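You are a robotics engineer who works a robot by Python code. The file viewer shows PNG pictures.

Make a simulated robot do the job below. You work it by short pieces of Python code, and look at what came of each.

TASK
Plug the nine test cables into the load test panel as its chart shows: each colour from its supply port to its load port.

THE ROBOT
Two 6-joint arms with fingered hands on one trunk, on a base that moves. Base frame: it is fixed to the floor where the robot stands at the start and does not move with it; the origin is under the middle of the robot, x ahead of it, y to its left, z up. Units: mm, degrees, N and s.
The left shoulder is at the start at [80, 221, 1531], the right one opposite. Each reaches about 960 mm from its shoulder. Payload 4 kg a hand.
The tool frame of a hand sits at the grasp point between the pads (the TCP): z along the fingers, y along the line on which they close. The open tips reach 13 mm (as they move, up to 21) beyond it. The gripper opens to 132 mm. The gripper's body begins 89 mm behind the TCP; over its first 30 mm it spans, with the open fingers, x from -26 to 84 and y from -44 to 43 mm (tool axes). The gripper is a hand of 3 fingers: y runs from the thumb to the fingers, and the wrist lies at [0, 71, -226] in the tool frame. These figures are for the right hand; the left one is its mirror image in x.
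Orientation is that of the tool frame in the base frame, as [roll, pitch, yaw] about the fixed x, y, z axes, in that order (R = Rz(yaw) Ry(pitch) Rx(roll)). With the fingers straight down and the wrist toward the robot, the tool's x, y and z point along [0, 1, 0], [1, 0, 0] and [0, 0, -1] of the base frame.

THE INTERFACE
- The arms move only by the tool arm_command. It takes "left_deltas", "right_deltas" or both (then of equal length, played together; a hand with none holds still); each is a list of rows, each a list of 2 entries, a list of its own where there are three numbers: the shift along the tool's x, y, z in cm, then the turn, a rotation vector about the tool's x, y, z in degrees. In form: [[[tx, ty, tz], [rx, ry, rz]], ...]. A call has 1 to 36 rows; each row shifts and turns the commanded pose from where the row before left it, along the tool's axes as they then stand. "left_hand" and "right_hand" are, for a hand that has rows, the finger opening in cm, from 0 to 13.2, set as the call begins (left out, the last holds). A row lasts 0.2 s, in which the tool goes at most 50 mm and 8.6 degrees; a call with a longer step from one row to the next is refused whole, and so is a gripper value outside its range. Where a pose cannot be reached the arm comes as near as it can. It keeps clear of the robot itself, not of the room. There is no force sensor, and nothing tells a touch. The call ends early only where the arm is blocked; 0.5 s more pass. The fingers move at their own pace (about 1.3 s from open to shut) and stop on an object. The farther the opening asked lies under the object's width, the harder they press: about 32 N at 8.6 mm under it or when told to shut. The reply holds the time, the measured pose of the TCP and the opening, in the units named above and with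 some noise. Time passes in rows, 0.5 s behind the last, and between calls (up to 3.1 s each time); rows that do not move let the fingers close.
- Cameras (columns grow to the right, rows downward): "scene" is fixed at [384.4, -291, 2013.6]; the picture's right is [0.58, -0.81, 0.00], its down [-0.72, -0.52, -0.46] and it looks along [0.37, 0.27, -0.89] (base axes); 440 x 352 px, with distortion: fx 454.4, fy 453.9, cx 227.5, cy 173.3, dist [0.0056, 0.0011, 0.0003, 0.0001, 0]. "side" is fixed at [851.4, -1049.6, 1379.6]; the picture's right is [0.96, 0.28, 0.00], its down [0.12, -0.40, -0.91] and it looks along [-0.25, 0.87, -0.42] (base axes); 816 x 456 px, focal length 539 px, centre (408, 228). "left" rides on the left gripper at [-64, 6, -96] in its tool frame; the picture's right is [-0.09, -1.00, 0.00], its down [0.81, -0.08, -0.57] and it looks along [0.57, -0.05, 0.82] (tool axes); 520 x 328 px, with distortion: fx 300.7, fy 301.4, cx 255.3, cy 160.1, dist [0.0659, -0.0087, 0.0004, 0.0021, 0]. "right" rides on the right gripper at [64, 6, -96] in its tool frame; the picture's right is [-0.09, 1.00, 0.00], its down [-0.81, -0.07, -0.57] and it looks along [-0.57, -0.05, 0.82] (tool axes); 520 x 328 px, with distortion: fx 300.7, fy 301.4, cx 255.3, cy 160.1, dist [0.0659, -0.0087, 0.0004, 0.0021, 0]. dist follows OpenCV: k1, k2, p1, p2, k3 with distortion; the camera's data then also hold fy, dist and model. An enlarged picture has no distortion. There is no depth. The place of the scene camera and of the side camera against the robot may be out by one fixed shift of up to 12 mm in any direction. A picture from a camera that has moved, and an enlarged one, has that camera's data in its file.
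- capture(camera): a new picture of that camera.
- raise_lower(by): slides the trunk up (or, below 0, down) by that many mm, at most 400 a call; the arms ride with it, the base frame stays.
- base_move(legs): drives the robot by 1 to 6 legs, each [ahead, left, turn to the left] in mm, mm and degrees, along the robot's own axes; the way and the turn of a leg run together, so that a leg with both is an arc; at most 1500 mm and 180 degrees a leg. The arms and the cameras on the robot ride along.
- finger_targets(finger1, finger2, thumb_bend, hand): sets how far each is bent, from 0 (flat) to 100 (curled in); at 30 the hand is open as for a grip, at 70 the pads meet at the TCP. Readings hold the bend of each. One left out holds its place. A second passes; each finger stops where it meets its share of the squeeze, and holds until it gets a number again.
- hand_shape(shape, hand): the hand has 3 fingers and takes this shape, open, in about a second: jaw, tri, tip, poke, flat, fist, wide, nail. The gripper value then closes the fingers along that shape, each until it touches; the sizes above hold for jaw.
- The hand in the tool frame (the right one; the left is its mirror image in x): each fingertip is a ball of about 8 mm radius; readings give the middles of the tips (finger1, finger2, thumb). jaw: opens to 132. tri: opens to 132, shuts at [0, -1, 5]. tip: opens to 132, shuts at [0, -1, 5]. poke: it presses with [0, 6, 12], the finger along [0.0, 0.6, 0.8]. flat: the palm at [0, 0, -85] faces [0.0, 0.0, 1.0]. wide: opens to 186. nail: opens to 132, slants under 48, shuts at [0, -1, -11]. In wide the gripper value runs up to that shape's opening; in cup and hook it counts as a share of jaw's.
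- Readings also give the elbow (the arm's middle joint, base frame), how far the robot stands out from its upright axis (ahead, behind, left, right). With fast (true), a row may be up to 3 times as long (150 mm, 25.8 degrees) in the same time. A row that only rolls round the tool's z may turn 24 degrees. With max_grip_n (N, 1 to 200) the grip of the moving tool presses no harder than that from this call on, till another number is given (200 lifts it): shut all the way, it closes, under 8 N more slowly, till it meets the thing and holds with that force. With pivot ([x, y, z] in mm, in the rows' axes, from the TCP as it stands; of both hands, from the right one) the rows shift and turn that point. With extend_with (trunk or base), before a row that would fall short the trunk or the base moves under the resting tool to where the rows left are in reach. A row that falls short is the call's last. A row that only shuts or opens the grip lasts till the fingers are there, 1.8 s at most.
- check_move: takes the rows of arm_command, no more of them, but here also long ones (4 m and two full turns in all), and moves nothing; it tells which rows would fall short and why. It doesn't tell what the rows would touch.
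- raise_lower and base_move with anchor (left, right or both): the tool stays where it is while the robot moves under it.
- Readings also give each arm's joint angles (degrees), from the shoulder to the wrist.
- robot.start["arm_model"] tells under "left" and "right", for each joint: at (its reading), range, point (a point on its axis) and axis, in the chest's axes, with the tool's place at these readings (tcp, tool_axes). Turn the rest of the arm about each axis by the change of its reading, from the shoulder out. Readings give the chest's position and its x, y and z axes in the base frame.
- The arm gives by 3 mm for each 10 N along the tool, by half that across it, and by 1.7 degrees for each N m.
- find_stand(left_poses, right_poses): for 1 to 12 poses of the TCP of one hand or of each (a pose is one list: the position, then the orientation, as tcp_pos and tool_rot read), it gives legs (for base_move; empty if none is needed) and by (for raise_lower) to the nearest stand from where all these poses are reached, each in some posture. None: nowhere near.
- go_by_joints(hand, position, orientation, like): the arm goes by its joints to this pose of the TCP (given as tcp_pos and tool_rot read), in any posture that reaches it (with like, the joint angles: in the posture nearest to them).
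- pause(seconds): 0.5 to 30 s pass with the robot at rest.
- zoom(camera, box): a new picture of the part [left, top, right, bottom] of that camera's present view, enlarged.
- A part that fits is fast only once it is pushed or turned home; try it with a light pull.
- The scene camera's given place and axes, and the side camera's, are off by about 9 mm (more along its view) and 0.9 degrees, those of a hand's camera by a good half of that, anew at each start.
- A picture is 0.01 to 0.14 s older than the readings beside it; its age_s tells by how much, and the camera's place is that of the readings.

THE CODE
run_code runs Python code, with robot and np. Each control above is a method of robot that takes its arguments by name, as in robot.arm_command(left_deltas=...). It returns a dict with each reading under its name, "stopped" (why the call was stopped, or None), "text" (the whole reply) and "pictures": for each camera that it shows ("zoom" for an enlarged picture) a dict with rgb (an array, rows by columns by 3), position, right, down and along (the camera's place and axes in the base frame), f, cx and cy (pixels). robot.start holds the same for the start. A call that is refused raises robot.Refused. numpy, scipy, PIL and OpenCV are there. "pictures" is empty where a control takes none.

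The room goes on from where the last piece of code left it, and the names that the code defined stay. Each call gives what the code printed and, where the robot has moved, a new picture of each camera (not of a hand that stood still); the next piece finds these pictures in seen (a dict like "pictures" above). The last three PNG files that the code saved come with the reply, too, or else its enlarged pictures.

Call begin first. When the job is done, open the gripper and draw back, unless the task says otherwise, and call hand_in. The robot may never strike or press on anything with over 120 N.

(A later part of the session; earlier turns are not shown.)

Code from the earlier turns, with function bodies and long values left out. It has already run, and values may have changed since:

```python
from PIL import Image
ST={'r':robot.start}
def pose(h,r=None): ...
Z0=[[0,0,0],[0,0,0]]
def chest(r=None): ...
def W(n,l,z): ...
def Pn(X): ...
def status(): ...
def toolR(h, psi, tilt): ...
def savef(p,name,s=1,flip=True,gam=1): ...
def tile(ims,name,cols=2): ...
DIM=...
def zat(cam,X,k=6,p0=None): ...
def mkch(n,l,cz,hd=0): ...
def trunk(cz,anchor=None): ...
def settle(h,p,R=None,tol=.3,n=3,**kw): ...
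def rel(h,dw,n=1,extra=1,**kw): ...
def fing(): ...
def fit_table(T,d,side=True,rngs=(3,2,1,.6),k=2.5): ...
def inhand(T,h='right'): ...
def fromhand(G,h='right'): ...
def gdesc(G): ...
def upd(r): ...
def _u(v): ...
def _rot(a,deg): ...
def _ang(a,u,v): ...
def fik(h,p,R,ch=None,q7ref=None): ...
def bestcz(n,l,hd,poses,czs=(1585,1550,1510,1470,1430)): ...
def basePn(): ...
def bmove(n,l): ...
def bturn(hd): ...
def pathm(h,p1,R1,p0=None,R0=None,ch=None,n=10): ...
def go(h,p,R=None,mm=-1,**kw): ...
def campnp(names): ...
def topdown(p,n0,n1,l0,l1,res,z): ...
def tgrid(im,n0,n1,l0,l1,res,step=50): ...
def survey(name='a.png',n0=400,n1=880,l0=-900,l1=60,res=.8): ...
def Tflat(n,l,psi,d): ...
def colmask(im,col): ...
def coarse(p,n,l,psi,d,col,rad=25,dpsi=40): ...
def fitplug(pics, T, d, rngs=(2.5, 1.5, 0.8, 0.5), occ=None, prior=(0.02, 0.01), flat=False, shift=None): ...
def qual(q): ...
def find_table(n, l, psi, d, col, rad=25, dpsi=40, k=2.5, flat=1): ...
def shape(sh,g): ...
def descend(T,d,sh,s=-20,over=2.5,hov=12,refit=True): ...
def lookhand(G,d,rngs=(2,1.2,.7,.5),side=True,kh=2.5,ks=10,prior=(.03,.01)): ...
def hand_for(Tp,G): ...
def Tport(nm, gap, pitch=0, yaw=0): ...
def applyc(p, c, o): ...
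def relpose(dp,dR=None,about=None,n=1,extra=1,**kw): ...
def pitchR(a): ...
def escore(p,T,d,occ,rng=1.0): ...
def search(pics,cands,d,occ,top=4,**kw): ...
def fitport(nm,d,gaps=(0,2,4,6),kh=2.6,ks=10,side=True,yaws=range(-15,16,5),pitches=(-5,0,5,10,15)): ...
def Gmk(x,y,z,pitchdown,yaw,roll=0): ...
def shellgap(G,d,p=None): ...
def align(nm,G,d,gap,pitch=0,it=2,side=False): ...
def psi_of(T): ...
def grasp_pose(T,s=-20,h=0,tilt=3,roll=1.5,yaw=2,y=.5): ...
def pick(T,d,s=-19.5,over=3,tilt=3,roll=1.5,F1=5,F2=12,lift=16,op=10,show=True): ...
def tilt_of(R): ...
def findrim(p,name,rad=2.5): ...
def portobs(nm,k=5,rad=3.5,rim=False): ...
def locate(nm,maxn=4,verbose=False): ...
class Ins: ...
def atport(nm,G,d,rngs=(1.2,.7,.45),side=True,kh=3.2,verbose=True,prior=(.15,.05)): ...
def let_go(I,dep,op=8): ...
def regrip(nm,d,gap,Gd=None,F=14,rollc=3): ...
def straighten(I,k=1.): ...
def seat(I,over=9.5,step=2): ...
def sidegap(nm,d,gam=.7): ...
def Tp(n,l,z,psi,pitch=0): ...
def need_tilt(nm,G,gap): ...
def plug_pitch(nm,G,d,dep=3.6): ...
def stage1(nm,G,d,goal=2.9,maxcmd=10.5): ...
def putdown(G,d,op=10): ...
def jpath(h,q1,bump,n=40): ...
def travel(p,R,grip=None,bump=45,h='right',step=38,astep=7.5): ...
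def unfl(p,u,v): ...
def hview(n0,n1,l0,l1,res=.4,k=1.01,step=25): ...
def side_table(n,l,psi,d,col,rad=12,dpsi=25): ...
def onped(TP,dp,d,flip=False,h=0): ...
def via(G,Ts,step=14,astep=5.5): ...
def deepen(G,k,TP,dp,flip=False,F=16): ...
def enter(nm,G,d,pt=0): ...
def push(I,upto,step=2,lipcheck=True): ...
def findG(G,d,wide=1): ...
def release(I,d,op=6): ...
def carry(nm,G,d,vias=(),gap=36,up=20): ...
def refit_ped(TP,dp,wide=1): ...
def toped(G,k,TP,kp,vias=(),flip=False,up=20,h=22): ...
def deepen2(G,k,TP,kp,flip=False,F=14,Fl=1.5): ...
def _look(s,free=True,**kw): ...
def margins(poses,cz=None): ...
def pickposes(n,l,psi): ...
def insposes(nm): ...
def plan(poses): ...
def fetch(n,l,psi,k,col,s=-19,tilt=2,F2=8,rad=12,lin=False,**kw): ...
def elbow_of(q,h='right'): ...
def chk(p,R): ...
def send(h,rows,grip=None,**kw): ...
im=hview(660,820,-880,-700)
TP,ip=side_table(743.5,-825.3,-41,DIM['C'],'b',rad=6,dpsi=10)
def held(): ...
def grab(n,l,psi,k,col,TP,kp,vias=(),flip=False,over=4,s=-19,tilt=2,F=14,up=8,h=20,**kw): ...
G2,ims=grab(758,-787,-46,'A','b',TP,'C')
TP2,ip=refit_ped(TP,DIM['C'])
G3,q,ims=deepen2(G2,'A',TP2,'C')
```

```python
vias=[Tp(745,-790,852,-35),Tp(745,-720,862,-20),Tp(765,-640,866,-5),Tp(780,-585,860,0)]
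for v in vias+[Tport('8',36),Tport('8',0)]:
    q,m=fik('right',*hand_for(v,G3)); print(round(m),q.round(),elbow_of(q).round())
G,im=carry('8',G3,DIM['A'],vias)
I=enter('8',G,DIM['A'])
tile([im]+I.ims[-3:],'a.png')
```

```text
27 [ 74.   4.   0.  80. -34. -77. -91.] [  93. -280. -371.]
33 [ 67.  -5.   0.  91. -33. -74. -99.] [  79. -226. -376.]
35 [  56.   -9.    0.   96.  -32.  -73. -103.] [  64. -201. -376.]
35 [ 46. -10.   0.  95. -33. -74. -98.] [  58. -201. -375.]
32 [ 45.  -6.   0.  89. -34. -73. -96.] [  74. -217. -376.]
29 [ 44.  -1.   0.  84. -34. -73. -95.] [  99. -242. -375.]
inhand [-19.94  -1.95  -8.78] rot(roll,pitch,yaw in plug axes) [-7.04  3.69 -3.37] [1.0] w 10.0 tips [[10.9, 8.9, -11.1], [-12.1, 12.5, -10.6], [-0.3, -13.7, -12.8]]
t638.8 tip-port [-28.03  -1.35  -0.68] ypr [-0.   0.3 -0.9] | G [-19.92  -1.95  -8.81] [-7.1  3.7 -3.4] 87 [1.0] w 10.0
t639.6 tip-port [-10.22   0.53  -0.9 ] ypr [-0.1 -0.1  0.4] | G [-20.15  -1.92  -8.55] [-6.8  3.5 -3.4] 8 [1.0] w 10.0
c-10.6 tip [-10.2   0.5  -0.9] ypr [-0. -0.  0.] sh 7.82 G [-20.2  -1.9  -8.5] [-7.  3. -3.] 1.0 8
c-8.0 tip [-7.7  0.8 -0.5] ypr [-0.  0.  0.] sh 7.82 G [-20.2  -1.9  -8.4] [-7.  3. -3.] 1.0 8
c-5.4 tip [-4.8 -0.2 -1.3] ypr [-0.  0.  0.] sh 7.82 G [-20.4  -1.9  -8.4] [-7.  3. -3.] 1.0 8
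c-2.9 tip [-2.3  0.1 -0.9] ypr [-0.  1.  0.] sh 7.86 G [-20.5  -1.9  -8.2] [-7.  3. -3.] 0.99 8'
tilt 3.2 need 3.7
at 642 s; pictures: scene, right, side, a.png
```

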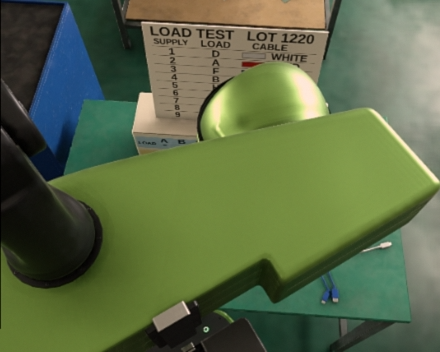

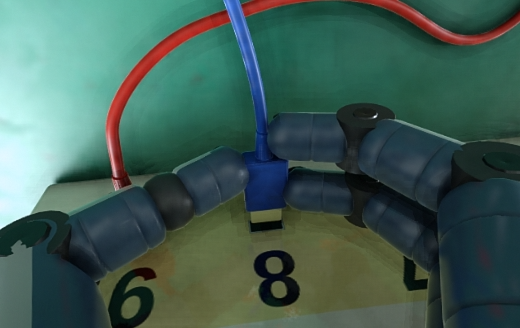

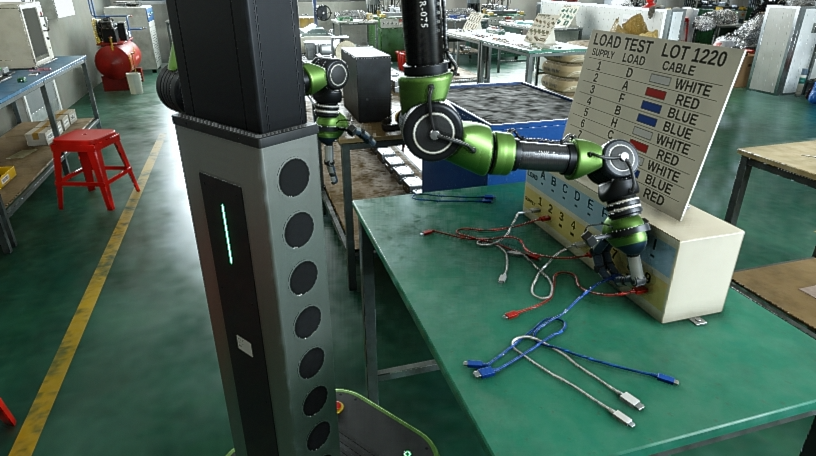

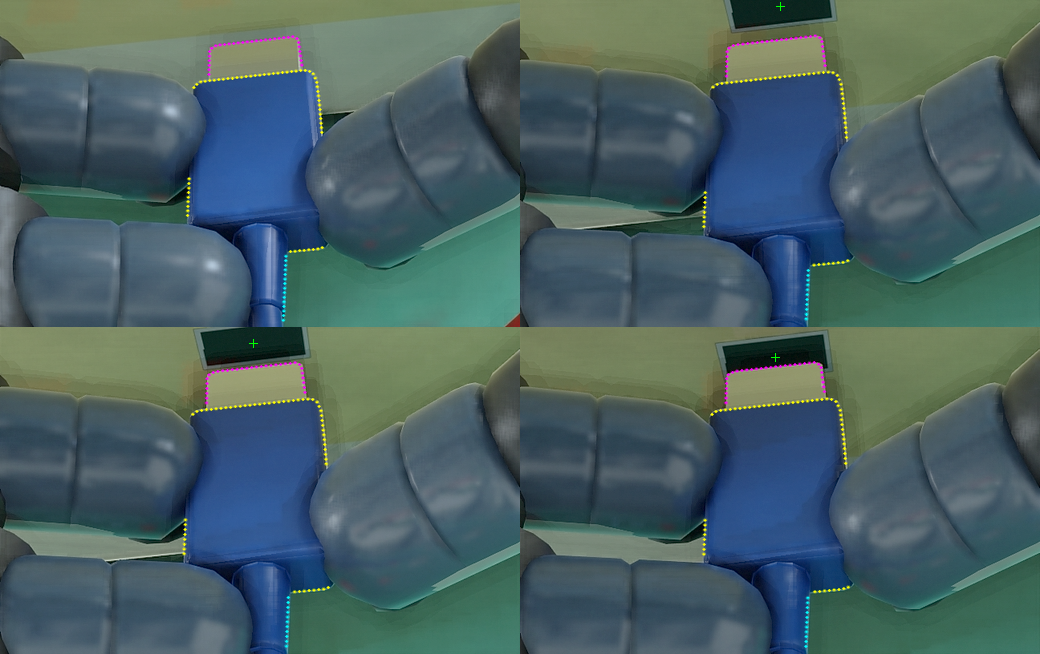

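```python
I.to(-2.5,0,.2); I.look()
ok=push(I,17.5); print(ok)
tile(I.ims[-4:],'a.png')
```

```text
c-2.5 tip [-2.2  0.2 -0.8] ypr [0. 1. 0.] sh 7.86 G [-20.5  -1.9  -8.2] [-7.  3. -3.] 0.99 8'
c1.5 tip [ 1.7  0.4 -1.7] ypr [ 0. -1.  1.] sh 7.74 G [-20.4  -1.9  -7.6] [-7.  5. -3.] 1.0 8'
c3.5 tip [ 3.   0.4 -1.6] ypr [ 0. -0.  1.] sh 7.5 G [-20.4  -1.8  -7.8] [-7.  3. -3.] 0.98 8'
c5.5 tip [ 4.2  0.6 -2. ] ypr [ 0. -1.  0.] sh 6.94 G [-20.2  -1.9  -7.5] [-7.  5. -3.] 0.98 8'
c7.5 tip [ 4.2  0.6 -1.5] ypr [ 0. -1.  1.] sh 6.38 G [-20.   -1.9  -7.5] [-7.  5. -3.] 0.96 8'
c9.5 tip [ 5.2  0.6 -1.6] ypr [-0. -1.  0.] sh 5.5 G [-19.8  -1.9  -7.7] [-7.  4. -3.] 0.96 8'
c11.5 tip [ 5.2  0.3 -1.3] ypr [-0. -1. -0.] sh 4.94 G [-19.2  -2.   -8.2] [-7.  5. -3.] 1.0 8'
c13.5 tip [ 5.8  0.2 -1.2] ypr [-0. -2. -0.] sh 4.26 G [-18.8  -2.1  -8.2] [-8.  5. -4.] 1.0 8'
c15.5 tip [ 9.2  0.1 -2.2] ypr [-0. -2.  0.] sh 1.26 G [-18.8  -2.1  -8.1] [-7.  6. -4.] 1.0 8'
c17.5 tip [10.3  1.4 -1.2] ypr [-0. -2.  0.] sh 1.3 G [-18.7  -2.   -8. ] [-7.  6. -3.] 1.0 
True
at 648 s; pictures: scene, right, side, a.png
```

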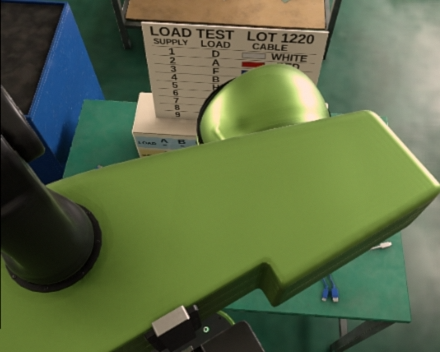

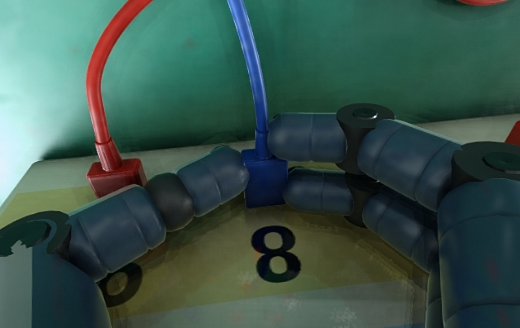

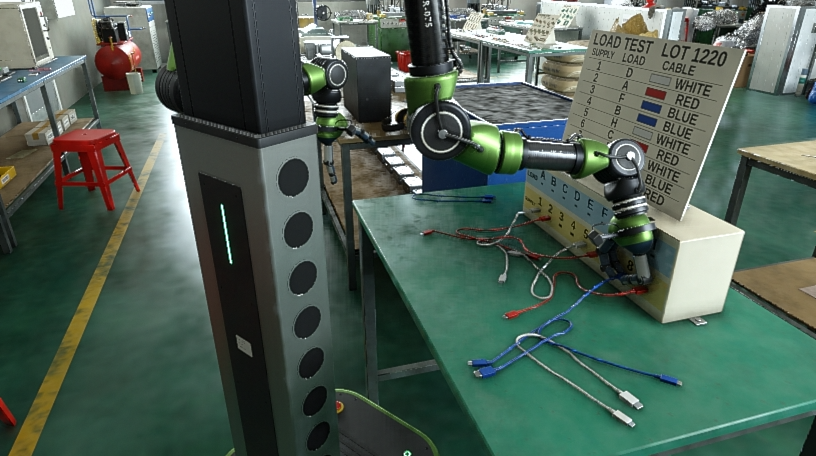

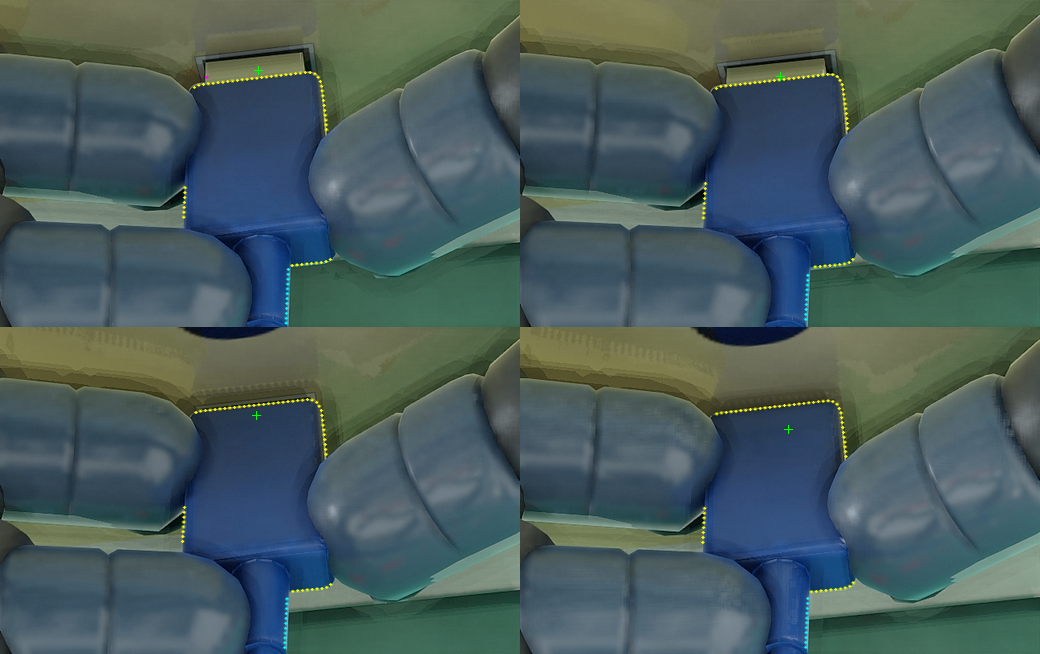

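```python
release(I,DIM['A']); trunk(1580,'right'); go('right',W(700,-500,890),toolR('right',0,5),step=20); send('right',[Z0])
g,im=sidegap('8',DIM['A']); g9,im9=sidegap('9',DIM['A']); tile([im,im9],'b.png'); survey('a.png')
```

```text
8 side gap -0.31 dz 0.25  yaw -0.6 pitch(up+) -1.3 roll -0.5 [1.0]
9 side gap -0.29 dz -0.37 ] yaw -0.1 pitch(up+) 1.7 roll -1.5 [0.98]
at 657 s; pictures: scene, right, left, side, b.png, a.png
```

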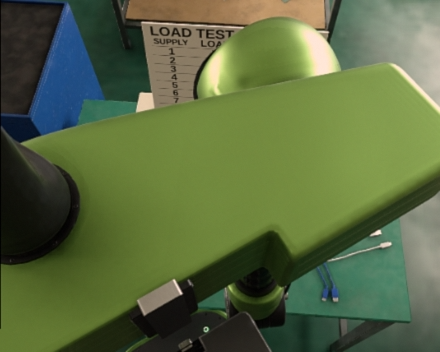

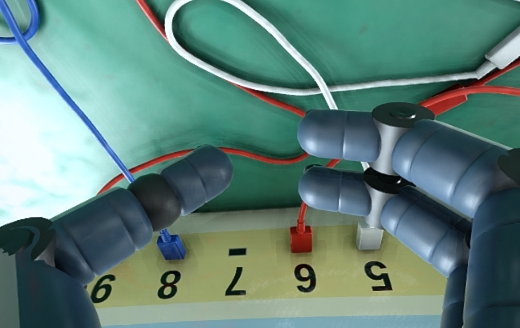

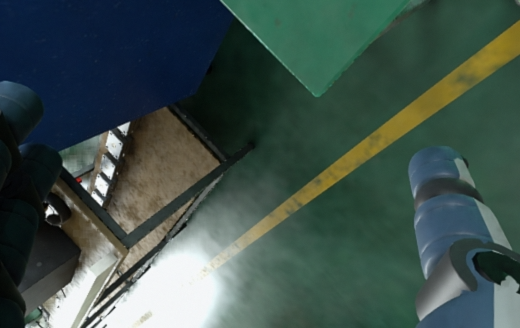

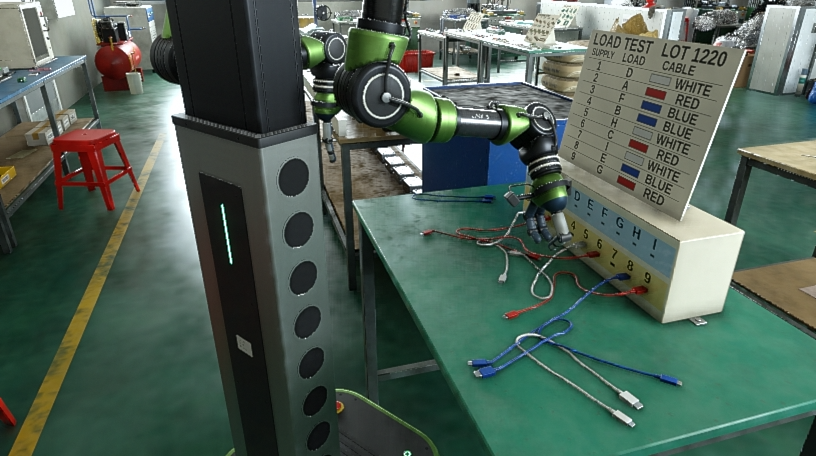

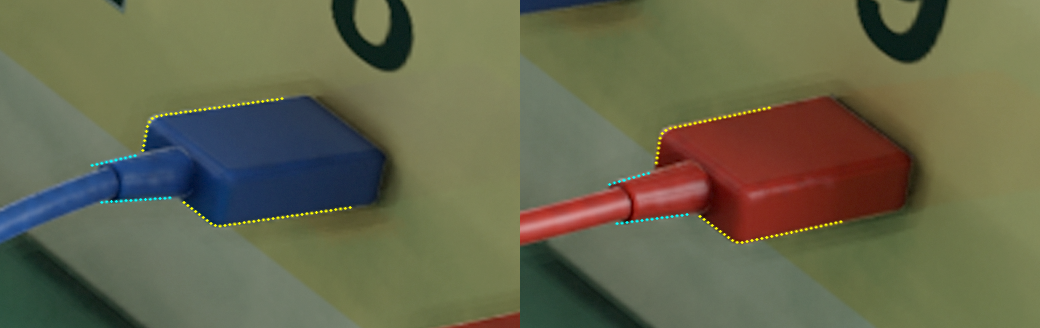

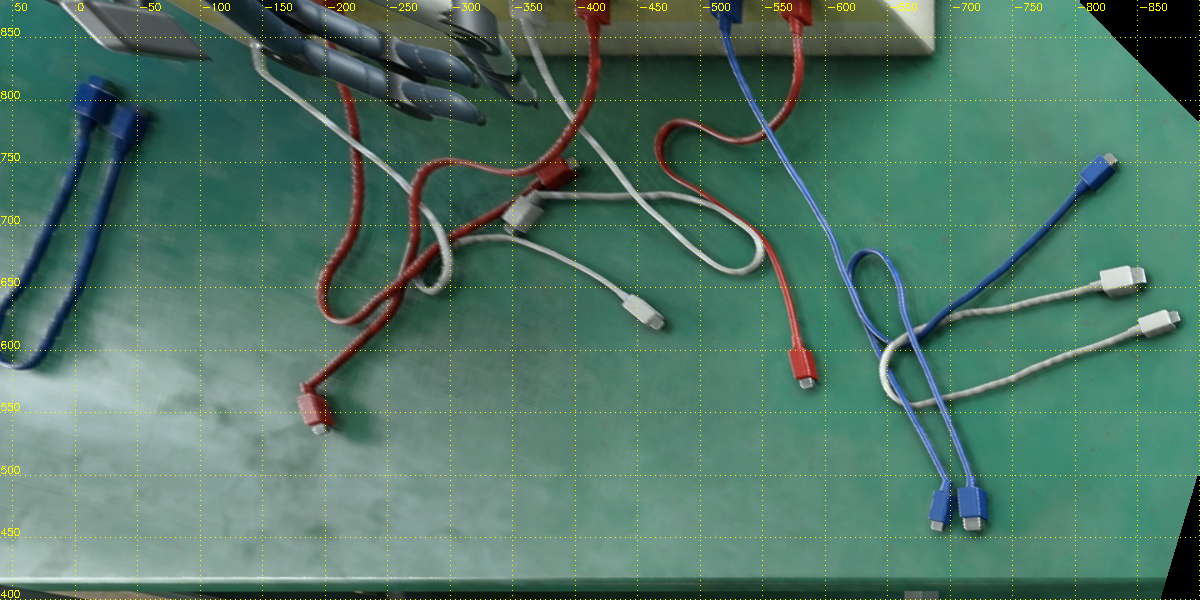

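```python
p=zat('side',W(600,-670,803),5); Image.fromarray(p['rgb']).save('a.png')
p=zat('side',W(475,-705,803),8); Image.fromarray(p['rgb']).save('b.png')
```

```text
at 657 s; pictures: a.png, b.png
```

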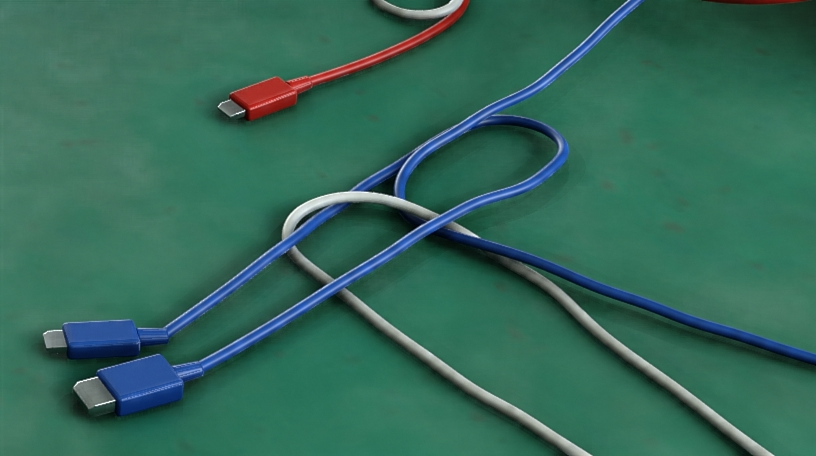

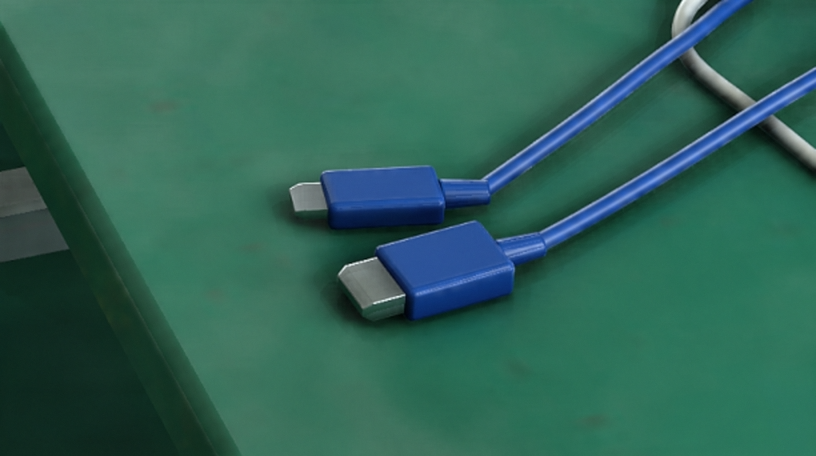

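```python
_fik0=fik if '_fik0' not in globals() else _fik0
def elbclear(q):
    e=elbow_of(q); return np.hypot(max(abs(e[0])-85,0),max(abs(e[1])-85,0))-99.5
def mfull(p,R,ch=None):
    q,m=fik('right',p,R,ch); return min(m,elbclear(q)+3)
def bestst(groups,stands,czs=(1440,1470,1500,1530,1555,1580)):
    for st in stands:
        out=[]
        for nm,alts in groups.items():
            b=max((min(mfull(p,R,mkch(st[0],st[1],cz,st[2])) for p,R in poses),cz,i) for cz in czs for i,poses in enumerate(alts)); out.append('%s %d@%d/%d'%(nm,*b))
        print(st,' | '.join(out))
cordp=lambda n,l,ps:[[(W(n,l,z),toolR('right',a,2)) for z in (797,900)] for a in (ps,ps-180)]
groups={'B3c':cordp(520,-707,15),'B3c2':cordp(585,-683,20),'B3park':cordp(720,-740,-30),'B2C':[pickposes(740,-815,-42)],'B2park':[pickposes(545,-810,a) for a in(-40,-70,-100)],'W3A':[pickposes(657,-832,-85)],'S7':[insposes('7')],'I':[insposes('I')],'G':[insposes('G')],'R3C':[pickposes(595,-580,-165)],'W1C':[pickposes(635,-450,-141)],'W2C':[pickposes(712,-365,140)]}
bestst(groups,[(248,-334,34),(250,-400,20),(260,-450,15),(230,-450,0),(200,-450,15),(200,-400,0),(230,-500,10),(200,-500,20),(260,-500,0),(180,-450,0)])
```

```text
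(248, -334, 34) B3c -8@1580/1 | B3c2 -7@1580/1 | B3park 23@1500/0 | B2C 21@1470/0 | B2park 12@1440/1 | W3A 12@1530/0 | S7 26@1530/0 | I 28@1580/0 | G 24@1580/0 | R3C -21@1580/0 | W1C -2@1580/0 | W2C 10@1580/0
(250, -400, 20) B3c -46@1580/1 | B3c2 -11@1580/1 | B3park 19@1555/1 | B2C 18@1500/0 | B2park 14@1580/1 | W3A 9@1580/0 | S7 22@1530/0 | I 28@1555/0 | G 21@1580/0 | R3C -9@1580/0 | W1C 21@1580/0 | W2C 21@1530/0
(260, -450, 15) B3c 0@1440/0 | B3c2 18@1580/0 | B3park 23@1530/1 | B2C 17@1530/0 | B2park 6@1580/2 | W3A 9@1580/0 | S7 19@1530/0 | I 25@1580/0 | G 17@1580/0 | R3C 15@1580/0 | W1C 23@1555/0 | W2C 11@1555/0
(230, -450, 0) B3c 31@1555/0 | B3c2 31@1530/0 | B3park 22@1500/1 | B2C 12@1500/0 | B2park 22@1580/0 | W3A 5@1555/0 | S7 14@1470/0 | I 20@1530/0 | G 14@1530/0 | R3C 24@1555/0 | W1C 17@1530/0 | W2C 14@1530/0
(200, -450, 15) B3c -2@1580/0 | B3c2 20@1580/0 | B3park 22@1500/1 | B2C 14@1500/0 | B2park 13@1580/1 | W3A 5@1555/0 | S7 15@1470/0 | I 21@1530/0 | G 17@1555/0 | R3C 23@1555/0 | W1C 19@1530/0 | W2C 17@1530/0
(200, -400, 0) B3c 27@1580/0 | B3c2 33@1500/0 | B3park 20@1470/1 | B2C 10@1470/0 | B2park 22@1555/0 | W3A 3@1530/0 | S7 15@1440/0 | I 20@1500/0 | G 15@1500/0 | R3C 20@1555/0 | W1C 16@1530/0 | W2C 21@1470/0
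(230, -500, 10) B3c 28@1580/0 | B3c2 29@1555/0 | B3park 27@1500/1 | B2C 13@1530/0 | B2park 12@1580/0 | W3A 6@1580/0 | S7 13@1500/0 | I 19@1555/0 | G 13@1555/0 | R3C 27@1530/0 | W1C 20@1500/0 | W2C 8@1555/0
(200, -500, 20) B3c 23@1530/0 | B3c2 30@1555/0 | B3park 24@1500/1 | B2C 14@1530/0 | B2park 11@1580/1 | W3A 7@1580/0 | S7 15@1500/0 | I 20@1555/0 | G 14@1555/0 | R3C 26@1555/0 | W1C 21@1530/0 | W2C 11@1555/0
(260, -500, 0) B3c 28@1580/0 | B3c2 27@1555/0 | B3park 26@1500/1 | B2C 12@1530/0 | B2park 20@1580/0 | W3A 6@1580/0 | S7 11@1470/0 | I 18@1555/0 | G 12@1555/0 | R3C 28@1530/0 | W1C 13@1555/0 | W2C 4@1555/0
(180, -450, 0) B3c 32@1530/0 | B3c2 28@1530/0 | B3park 21@1440/1 | B2C 8@1470/0 | B2park 19@1555/0 | W3A 3@1530/0 | S7 8@1440/0 | I 16@1470/0 | G 11@1470/0 | R3C 22@1530/0 | W1C 15@1500/0 | W2C 17@1470/0
at 657 s; pictures: none, as the robot has not moved
```

```python
bestst(groups,[(245,-440,8),(255,-440,5)])
go('right',W(650,-450,905),toolR('right',0,0),step=20)
bturn(7); bmove(248,-440); status()
print(Pn(pose('left')[0]))
```

```text
(245, -440, 8) B3c 22@1530/0 | B3c2 32@1530/0 | B3park 22@1530/1 | B2C 13@1530/0 | B2park 14@1580/1 | W3A 8@1580/0 | S7 18@1500/0 | I 23@1555/0 | G 16@1580/0 | R3C 23@1555/0 | W1C 19@1530/0 | W2C 15@1555/0
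(255, -440, 5) B3c 26@1580/0 | B3c2 32@1530/0 | B3park 22@1530/1 | B2C 13@1530/0 | B2park 14@1580/1 | W3A 8@1580/0 | S7 17@1500/0 | I 23@1555/0 | G 16@1580/0 | R3C 24@1555/0 | W1C 20@1530/0 | W2C 14@1555/0
base [ 249.07 -336.36    7.6 ]
base [ 244.8  -434.71    7.5 ]
left [ 547.32 -194.35 1000.5 ] [148.0, 0.0, 124.6] w 131.8 q [-4.8, -29.9, 0.0, 125.3, -0.2, -103.4, -0.2]
right [ 553.7 -716.8  906.8] [179.9, -0.2, -174.2] w 21.9 q [10.5, -21.6, 0.0, 103.8, -36.4, -98.8, -66.9]
base [438.8, -237.4, 39.7] chest [441.0, -236.4, 1579.4] t 662.0
[ 547.32 -194.35 1000.5 ]
at 662 s; pictures: scene, right, left, side
```

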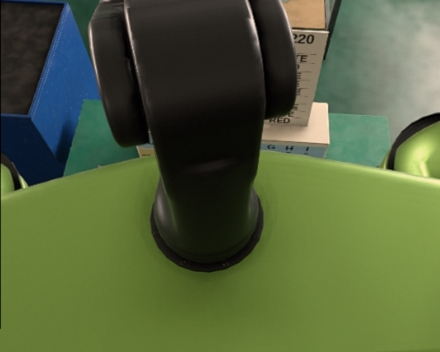

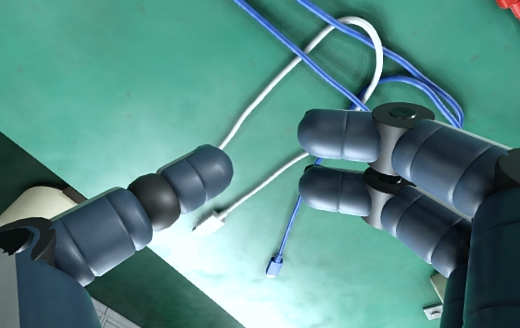

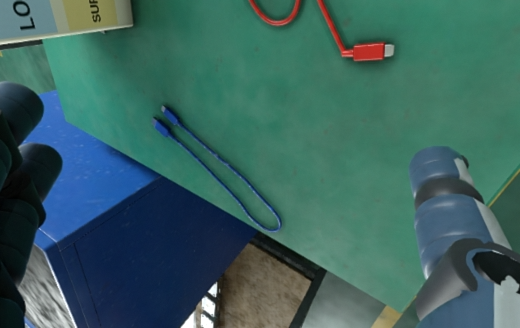

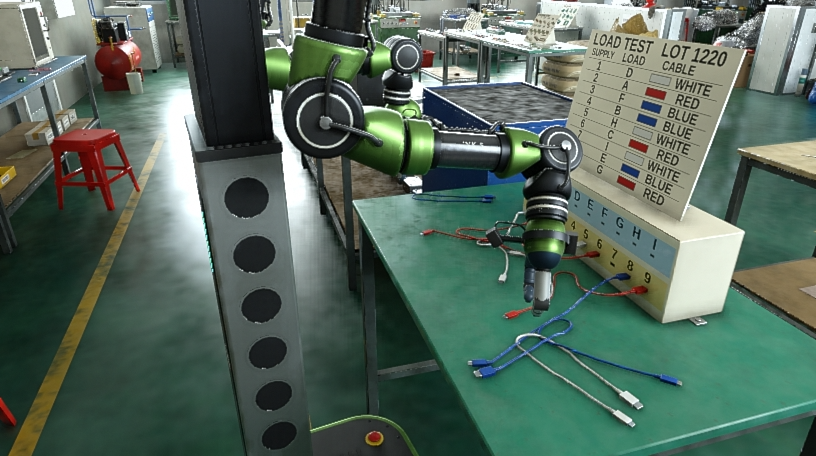

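```python
go('right',W(522,-706,845),toolR('right',15,2),step=20,grip=26); send('right',[Z0])
Image.fromarray(hview(450,620,-790,-620,res=.25,step=10)).save('a.png')
```

```text
at 665 s; pictures: scene, right, side, a.png
```

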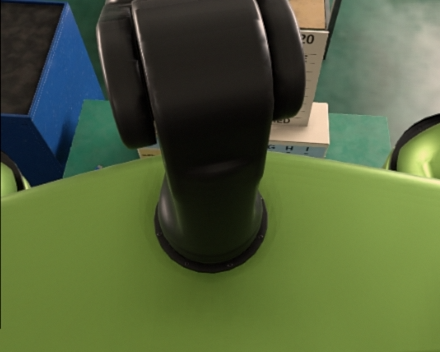

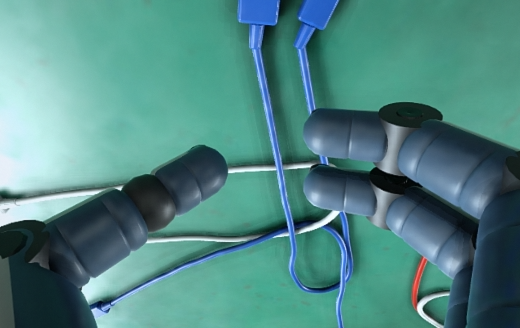

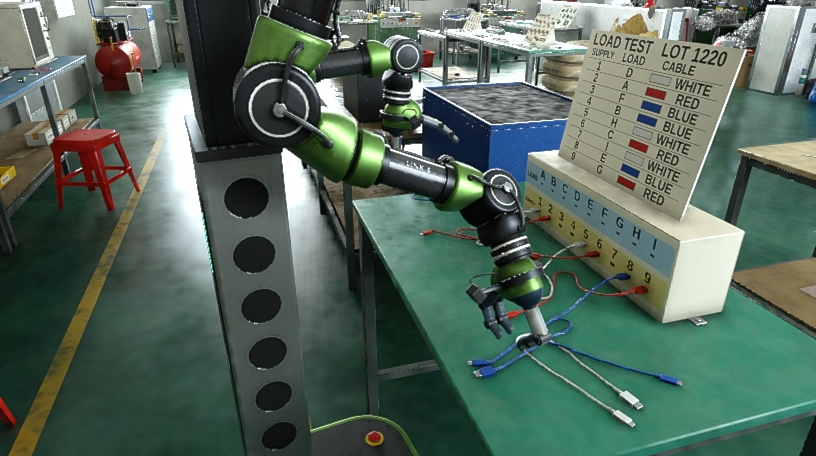

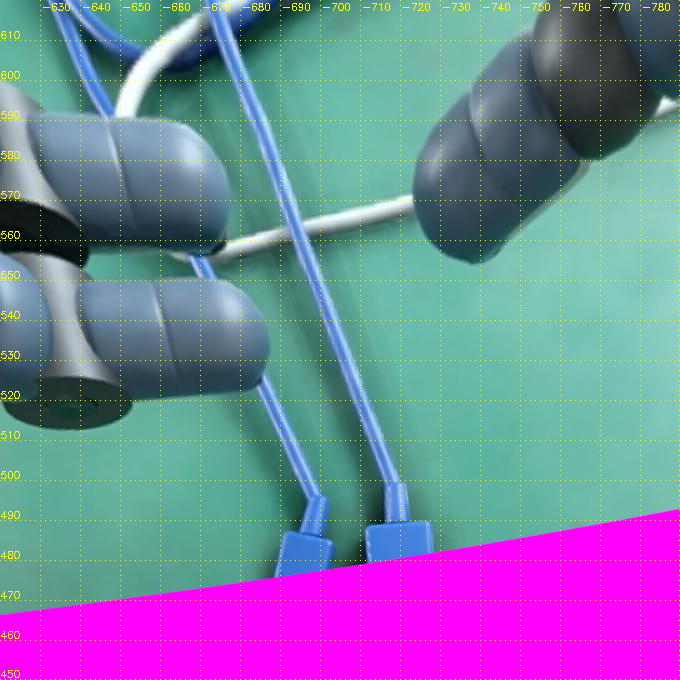

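```python
def pm(poses,cz=None):
    cp,cR=chest(); cp=cp.copy()
    if cz: cp[2]=cz
    return [round(mfull(p,R,(cp,cR))) for p,R in poses]
pp=[(W(n,l,z),toolR('right',ps,2)) for n,l,z,ps in [(735,-810,795,-42),(735,-810,845,-42),(680,-815,850,-50),(610,-815,850,-60),(548,-800,845,-70),(548,-800,797,-70)]]
for cz in (1500,1530,1555,1580): print(cz,pm(pp,cz))
rel('right',[0,0,25],n=2)
go('right',W(720,-790,865),toolR('right',-30,0),step=25); trunk(1545,'right')
T,G,ims=fetch(741,-817,-40,'C','b',s=-19.5,tilt=1.5,F2=0,over=4.5,lin=True)
tile(ims,'a.png')
```

```text
1500 [19, 13, 8, 5, 2, 9]
1530 [15, 17, 13, 9, 6, 14]
1555 [10, 18, 16, 12, 10, 17]
1580 [3, 15, 20, 16, 14, 22]
coarse 0.94 pos [ 749.8  -827.96  803.36] yaw -46.7 pitch(up+) 0.1 roll 0.0 [0.94]
down [ 737.84 -813.03  797.3 ] inhand [-19.04  -1.77  -5.08] rot(roll,pitch,yaw in plug axes) [ 1.95  1.81 -1.81] [0.96]
w 7.3 tips [[12.1, 8.9, -11.1], [-12.4, 9.7, -10.5], [-0.2, -12.6, -13.3]]
t677.6 pos [ 749.22 -828.21  802.58] yaw -51.0 pitch(up+) -0.5 roll 0.3 | inhand [-18.98  -3.15  -5.09] rot(roll,pitch,yaw in plug axes) [ 2.04  2.41 -6.26] sh [0. 0. 0.] [0.98]
t678.5 pos [ 746.92 -829.63  815.23] yaw -52.8 pitch(up+) 0.3 roll 0.1 | inhand [-19.1   -3.8   -3.99] rot(roll,pitch,yaw in plug axes) [ 1.56  1.45 -8.04] sh [0. 0. 0.] [0.98]
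HELD w 6.9 tips [[11.8, 8.7, -11.8], [-11.6, 10.1, -11.0], [-0.2, -12.6, -13.3]]
at 679 s; pictures: scene, right, left, side, a.png
```

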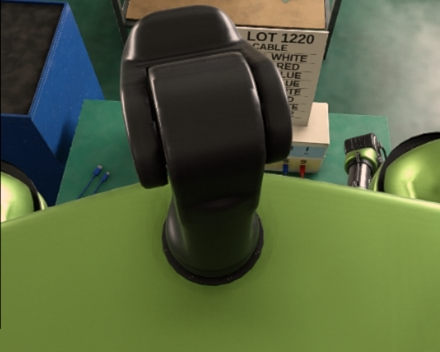

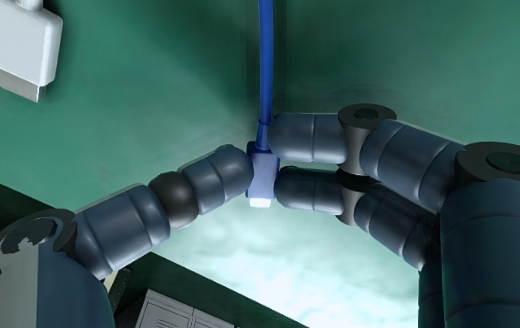

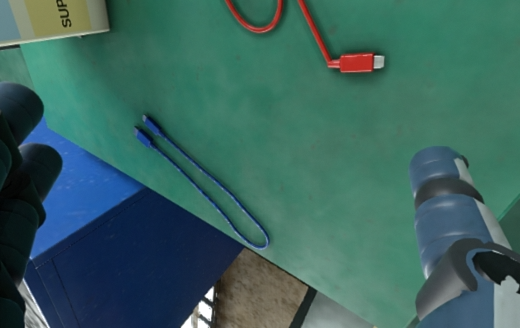

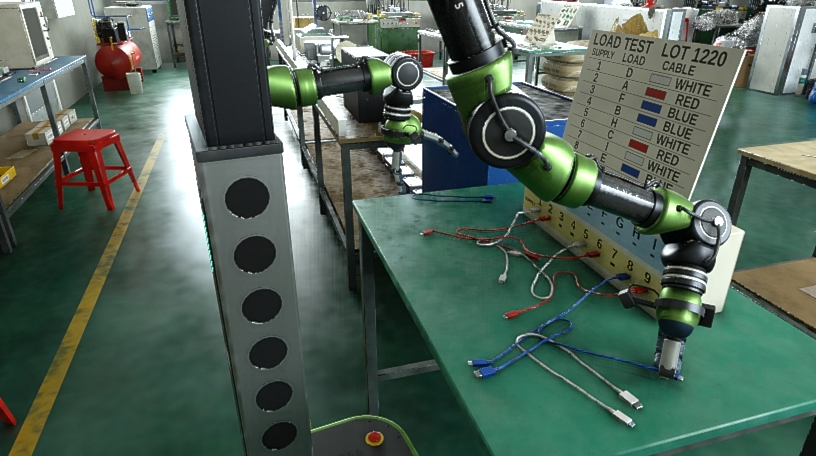

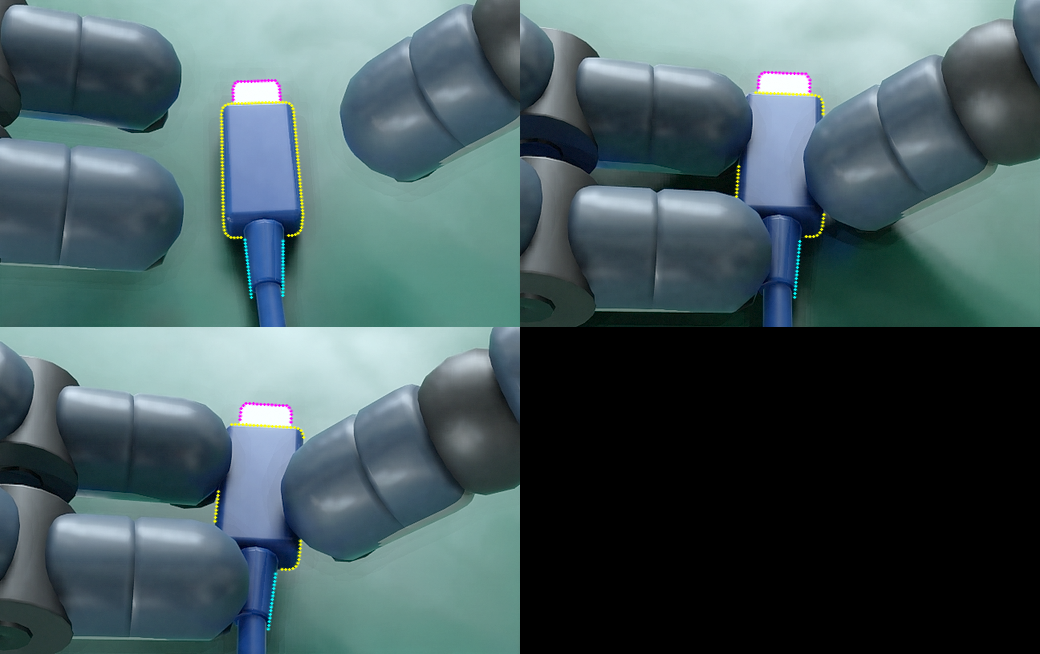

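```python
vias=[Tp(745,-828,828,-53),Tp(690,-835,830,-62),Tp(620,-840,830,-72),Tp(540,-828,822,-80)]
print(pm([hand_for(v,G) for v in vias]))
via(G,vias,step=12); send('right',[Z0]); print(fing())
if held(): putdown(G,DIM['C'])
else: send('right',[Z0],grip=24,max_grip_n=200); rel('right',[0,0,20])
go('right',W(524,-708,850),toolR('right',21,2),step=22,grip=20); send('right',[Z0])
survey('a.png',l1=-400,res=.5); Image.fromarray(hview(450,620,-790,-620,res=.25,step=10)).save('b.png')
```

```text
[16, 16, 12, 11]
w 6.9 tips [[11.8, 8.7, -11.8], [-11.6, 10.1, -11.0], [-0.2, -12.6, -13.3]]
!! right hand out of reach, approached as far as the arm can: row 8 (row 8: the arm would meet the robot's body; short by 7.0 mm and 6.0 degrees)
Traceback (most recent call last):
  File "code119", line 6, in <module>
    go('right',W(524,-708,850),toolR('right',21,2),step=22,grip=20); send('right',[Z0])
    ~~^^^^^^^^^^^^^^^^^^^^^^^^^^^^^^^^^^^^^^^^^^^^^^^^^^^^^^^^^^^^^
  File "code33", line 13, in go
    return move(h,p,R,**kw)
  File "code4", line 30, in move
    return send(h,mkrows(p0,R0,np.array(p,float),R,step,astep,nmin),grip,**kw)
  File "code106", line 8, in send
    if r.get('stopped') or 'out of reach' in r['text']: raise RuntimeError('STOPPED '+str(r.get('stopped')))
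                                                        ^^^^^^^^^^^^^^^^^^^^^^^^^^^^^^^^^^^^^^^^^^^^^^^^^^^^
RuntimeError: STOPPED None
at 690 s; pictures: scene, right, side
```

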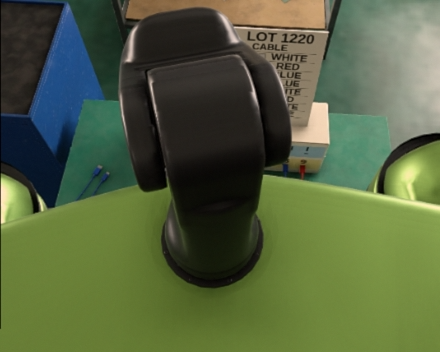

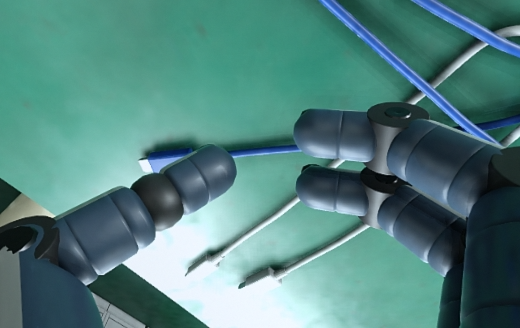

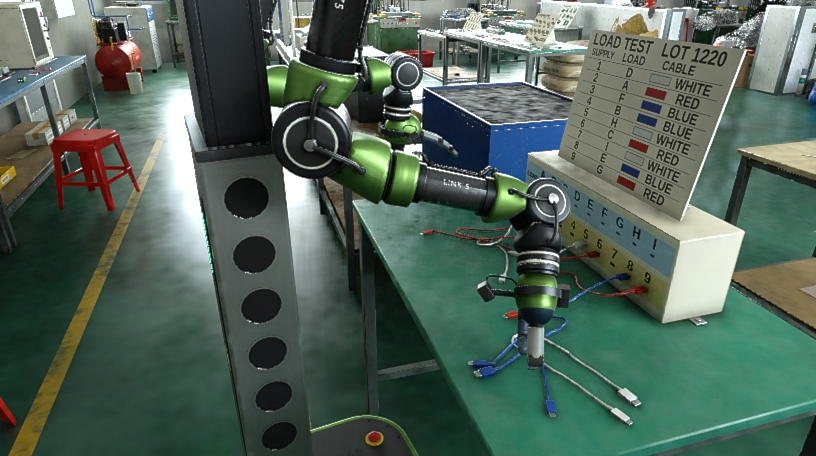

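```python
q=np.array(ST['r']['right_joint angles']); print(q,elbow_of(q),elbclear(q),Pn(pose('right')[0]))
def fik(h,p,R,ch=None,q7ref=None):
    q,m=_fik0(h,p,R,ch)
    return q,(min(m,elbclear(q)*.7-1) if h=='right' else m)
def mfull(p,R,ch=None): return fik('right',p,R,ch)[1]
for n,l,z,ps in [(528,-750,840,-20),(540,-715,850,-20),(545,-700,850,-10),(535,-700,850,5),(524,-708,850,21),(524,-708,797,21)]:
    q,m=fik('right',W(n,l,z),toolR('right',ps,2)); print((n,l,z,ps),q.round(),round(m),elbow_of(q).round())
```

```text
[ 19.2 -23.6   0.   99.4 -40.  -87.1 -69.6] [ -32.55 -181.47 -358.59] -3.025021258993746 [ 530.11 -756.31  839.6 ]
(528, -750, 840, -20) [ 18. -25.   0. 100. -40. -83. -72.] -4 [ -42. -180. -356.]
(540, -715, 850, -20) [  8. -24.   0. 101. -38. -91. -66.] 12 [ -42. -203. -357.]
(545, -700, 850, -10) [  3. -25.   0. 102. -39. -87. -69.] 19 [ -49. -212. -355.]
(535, -700, 850, 5) [  3. -29.   0. 104. -41. -77. -79.] 18 [ -74. -212. -345.]
(524, -708, 850, 21) [  8. -34.   0. 106. -42. -62. -94.] 7 [ -98. -195. -333.]
(524, -708, 797, 21) [  8. -30.   0.  95. -45. -56. -87.] 9 [ -76. -198. -344.]
at 690 s; pictures: none, as the robot has not moved
```

```python
go('right',W(545,-700,850),toolR('right',-18,2),step=20,mm=-5); go('right',W(526,-707,848),toolR('right',21,2),step=20); send('right',[Z0])
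survey('a.png',l1=-400,res=.5); Image.fromarray(hview(450,620,-790,-620,res=.25,step=10)).save('b.png')
```

```text
at 694 s; pictures: scene, right, side, a.png, b.png
```

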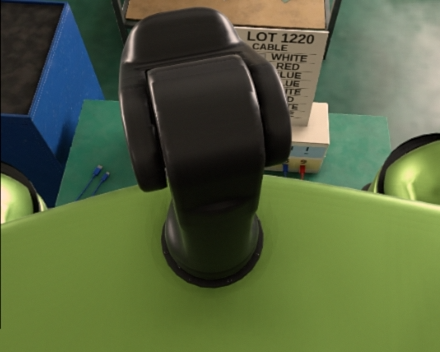

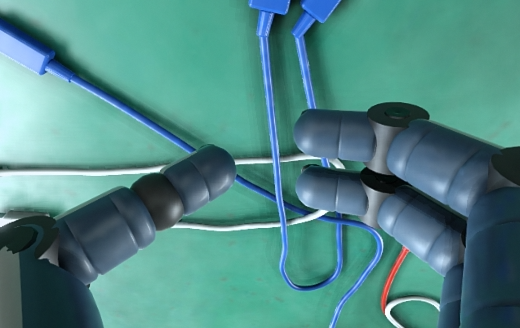

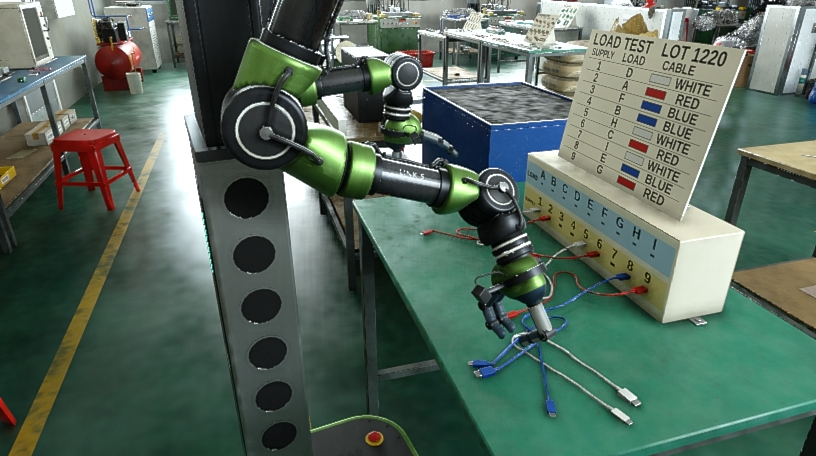

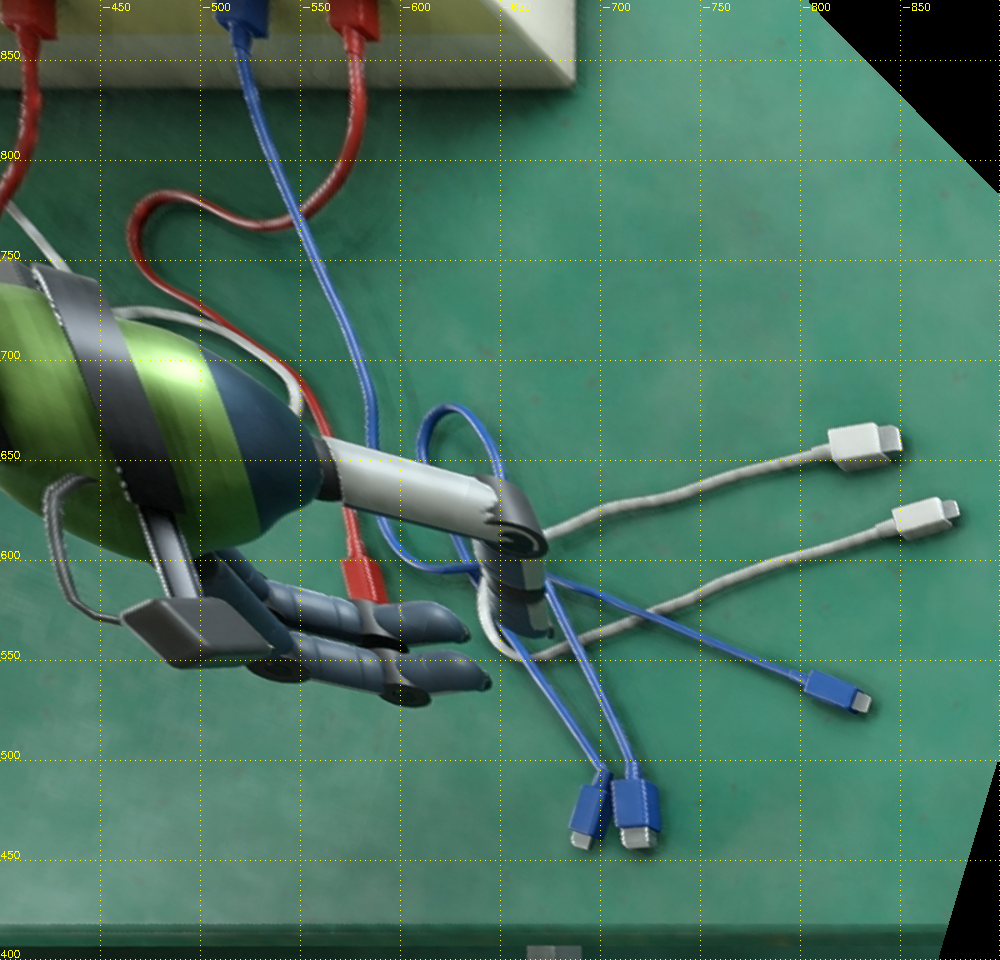

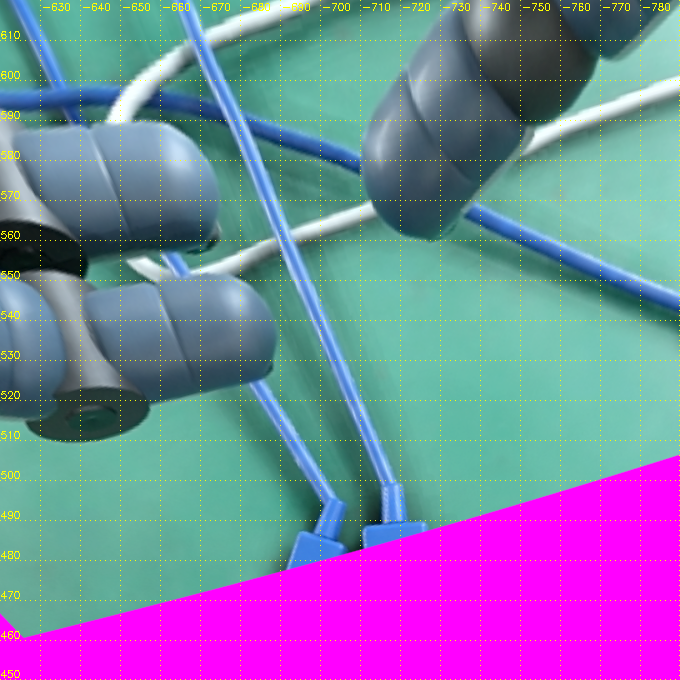

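```python
rel('right',[0,0,0]); go('right',W(545,-685,860),toolR('right',21,2),step=20); send('right',[Z0])
savef(zat('right',W(595,-655,805),3),'a.png',2)
```

```text
at 696 s; pictures: scene, right, side, a.png
```

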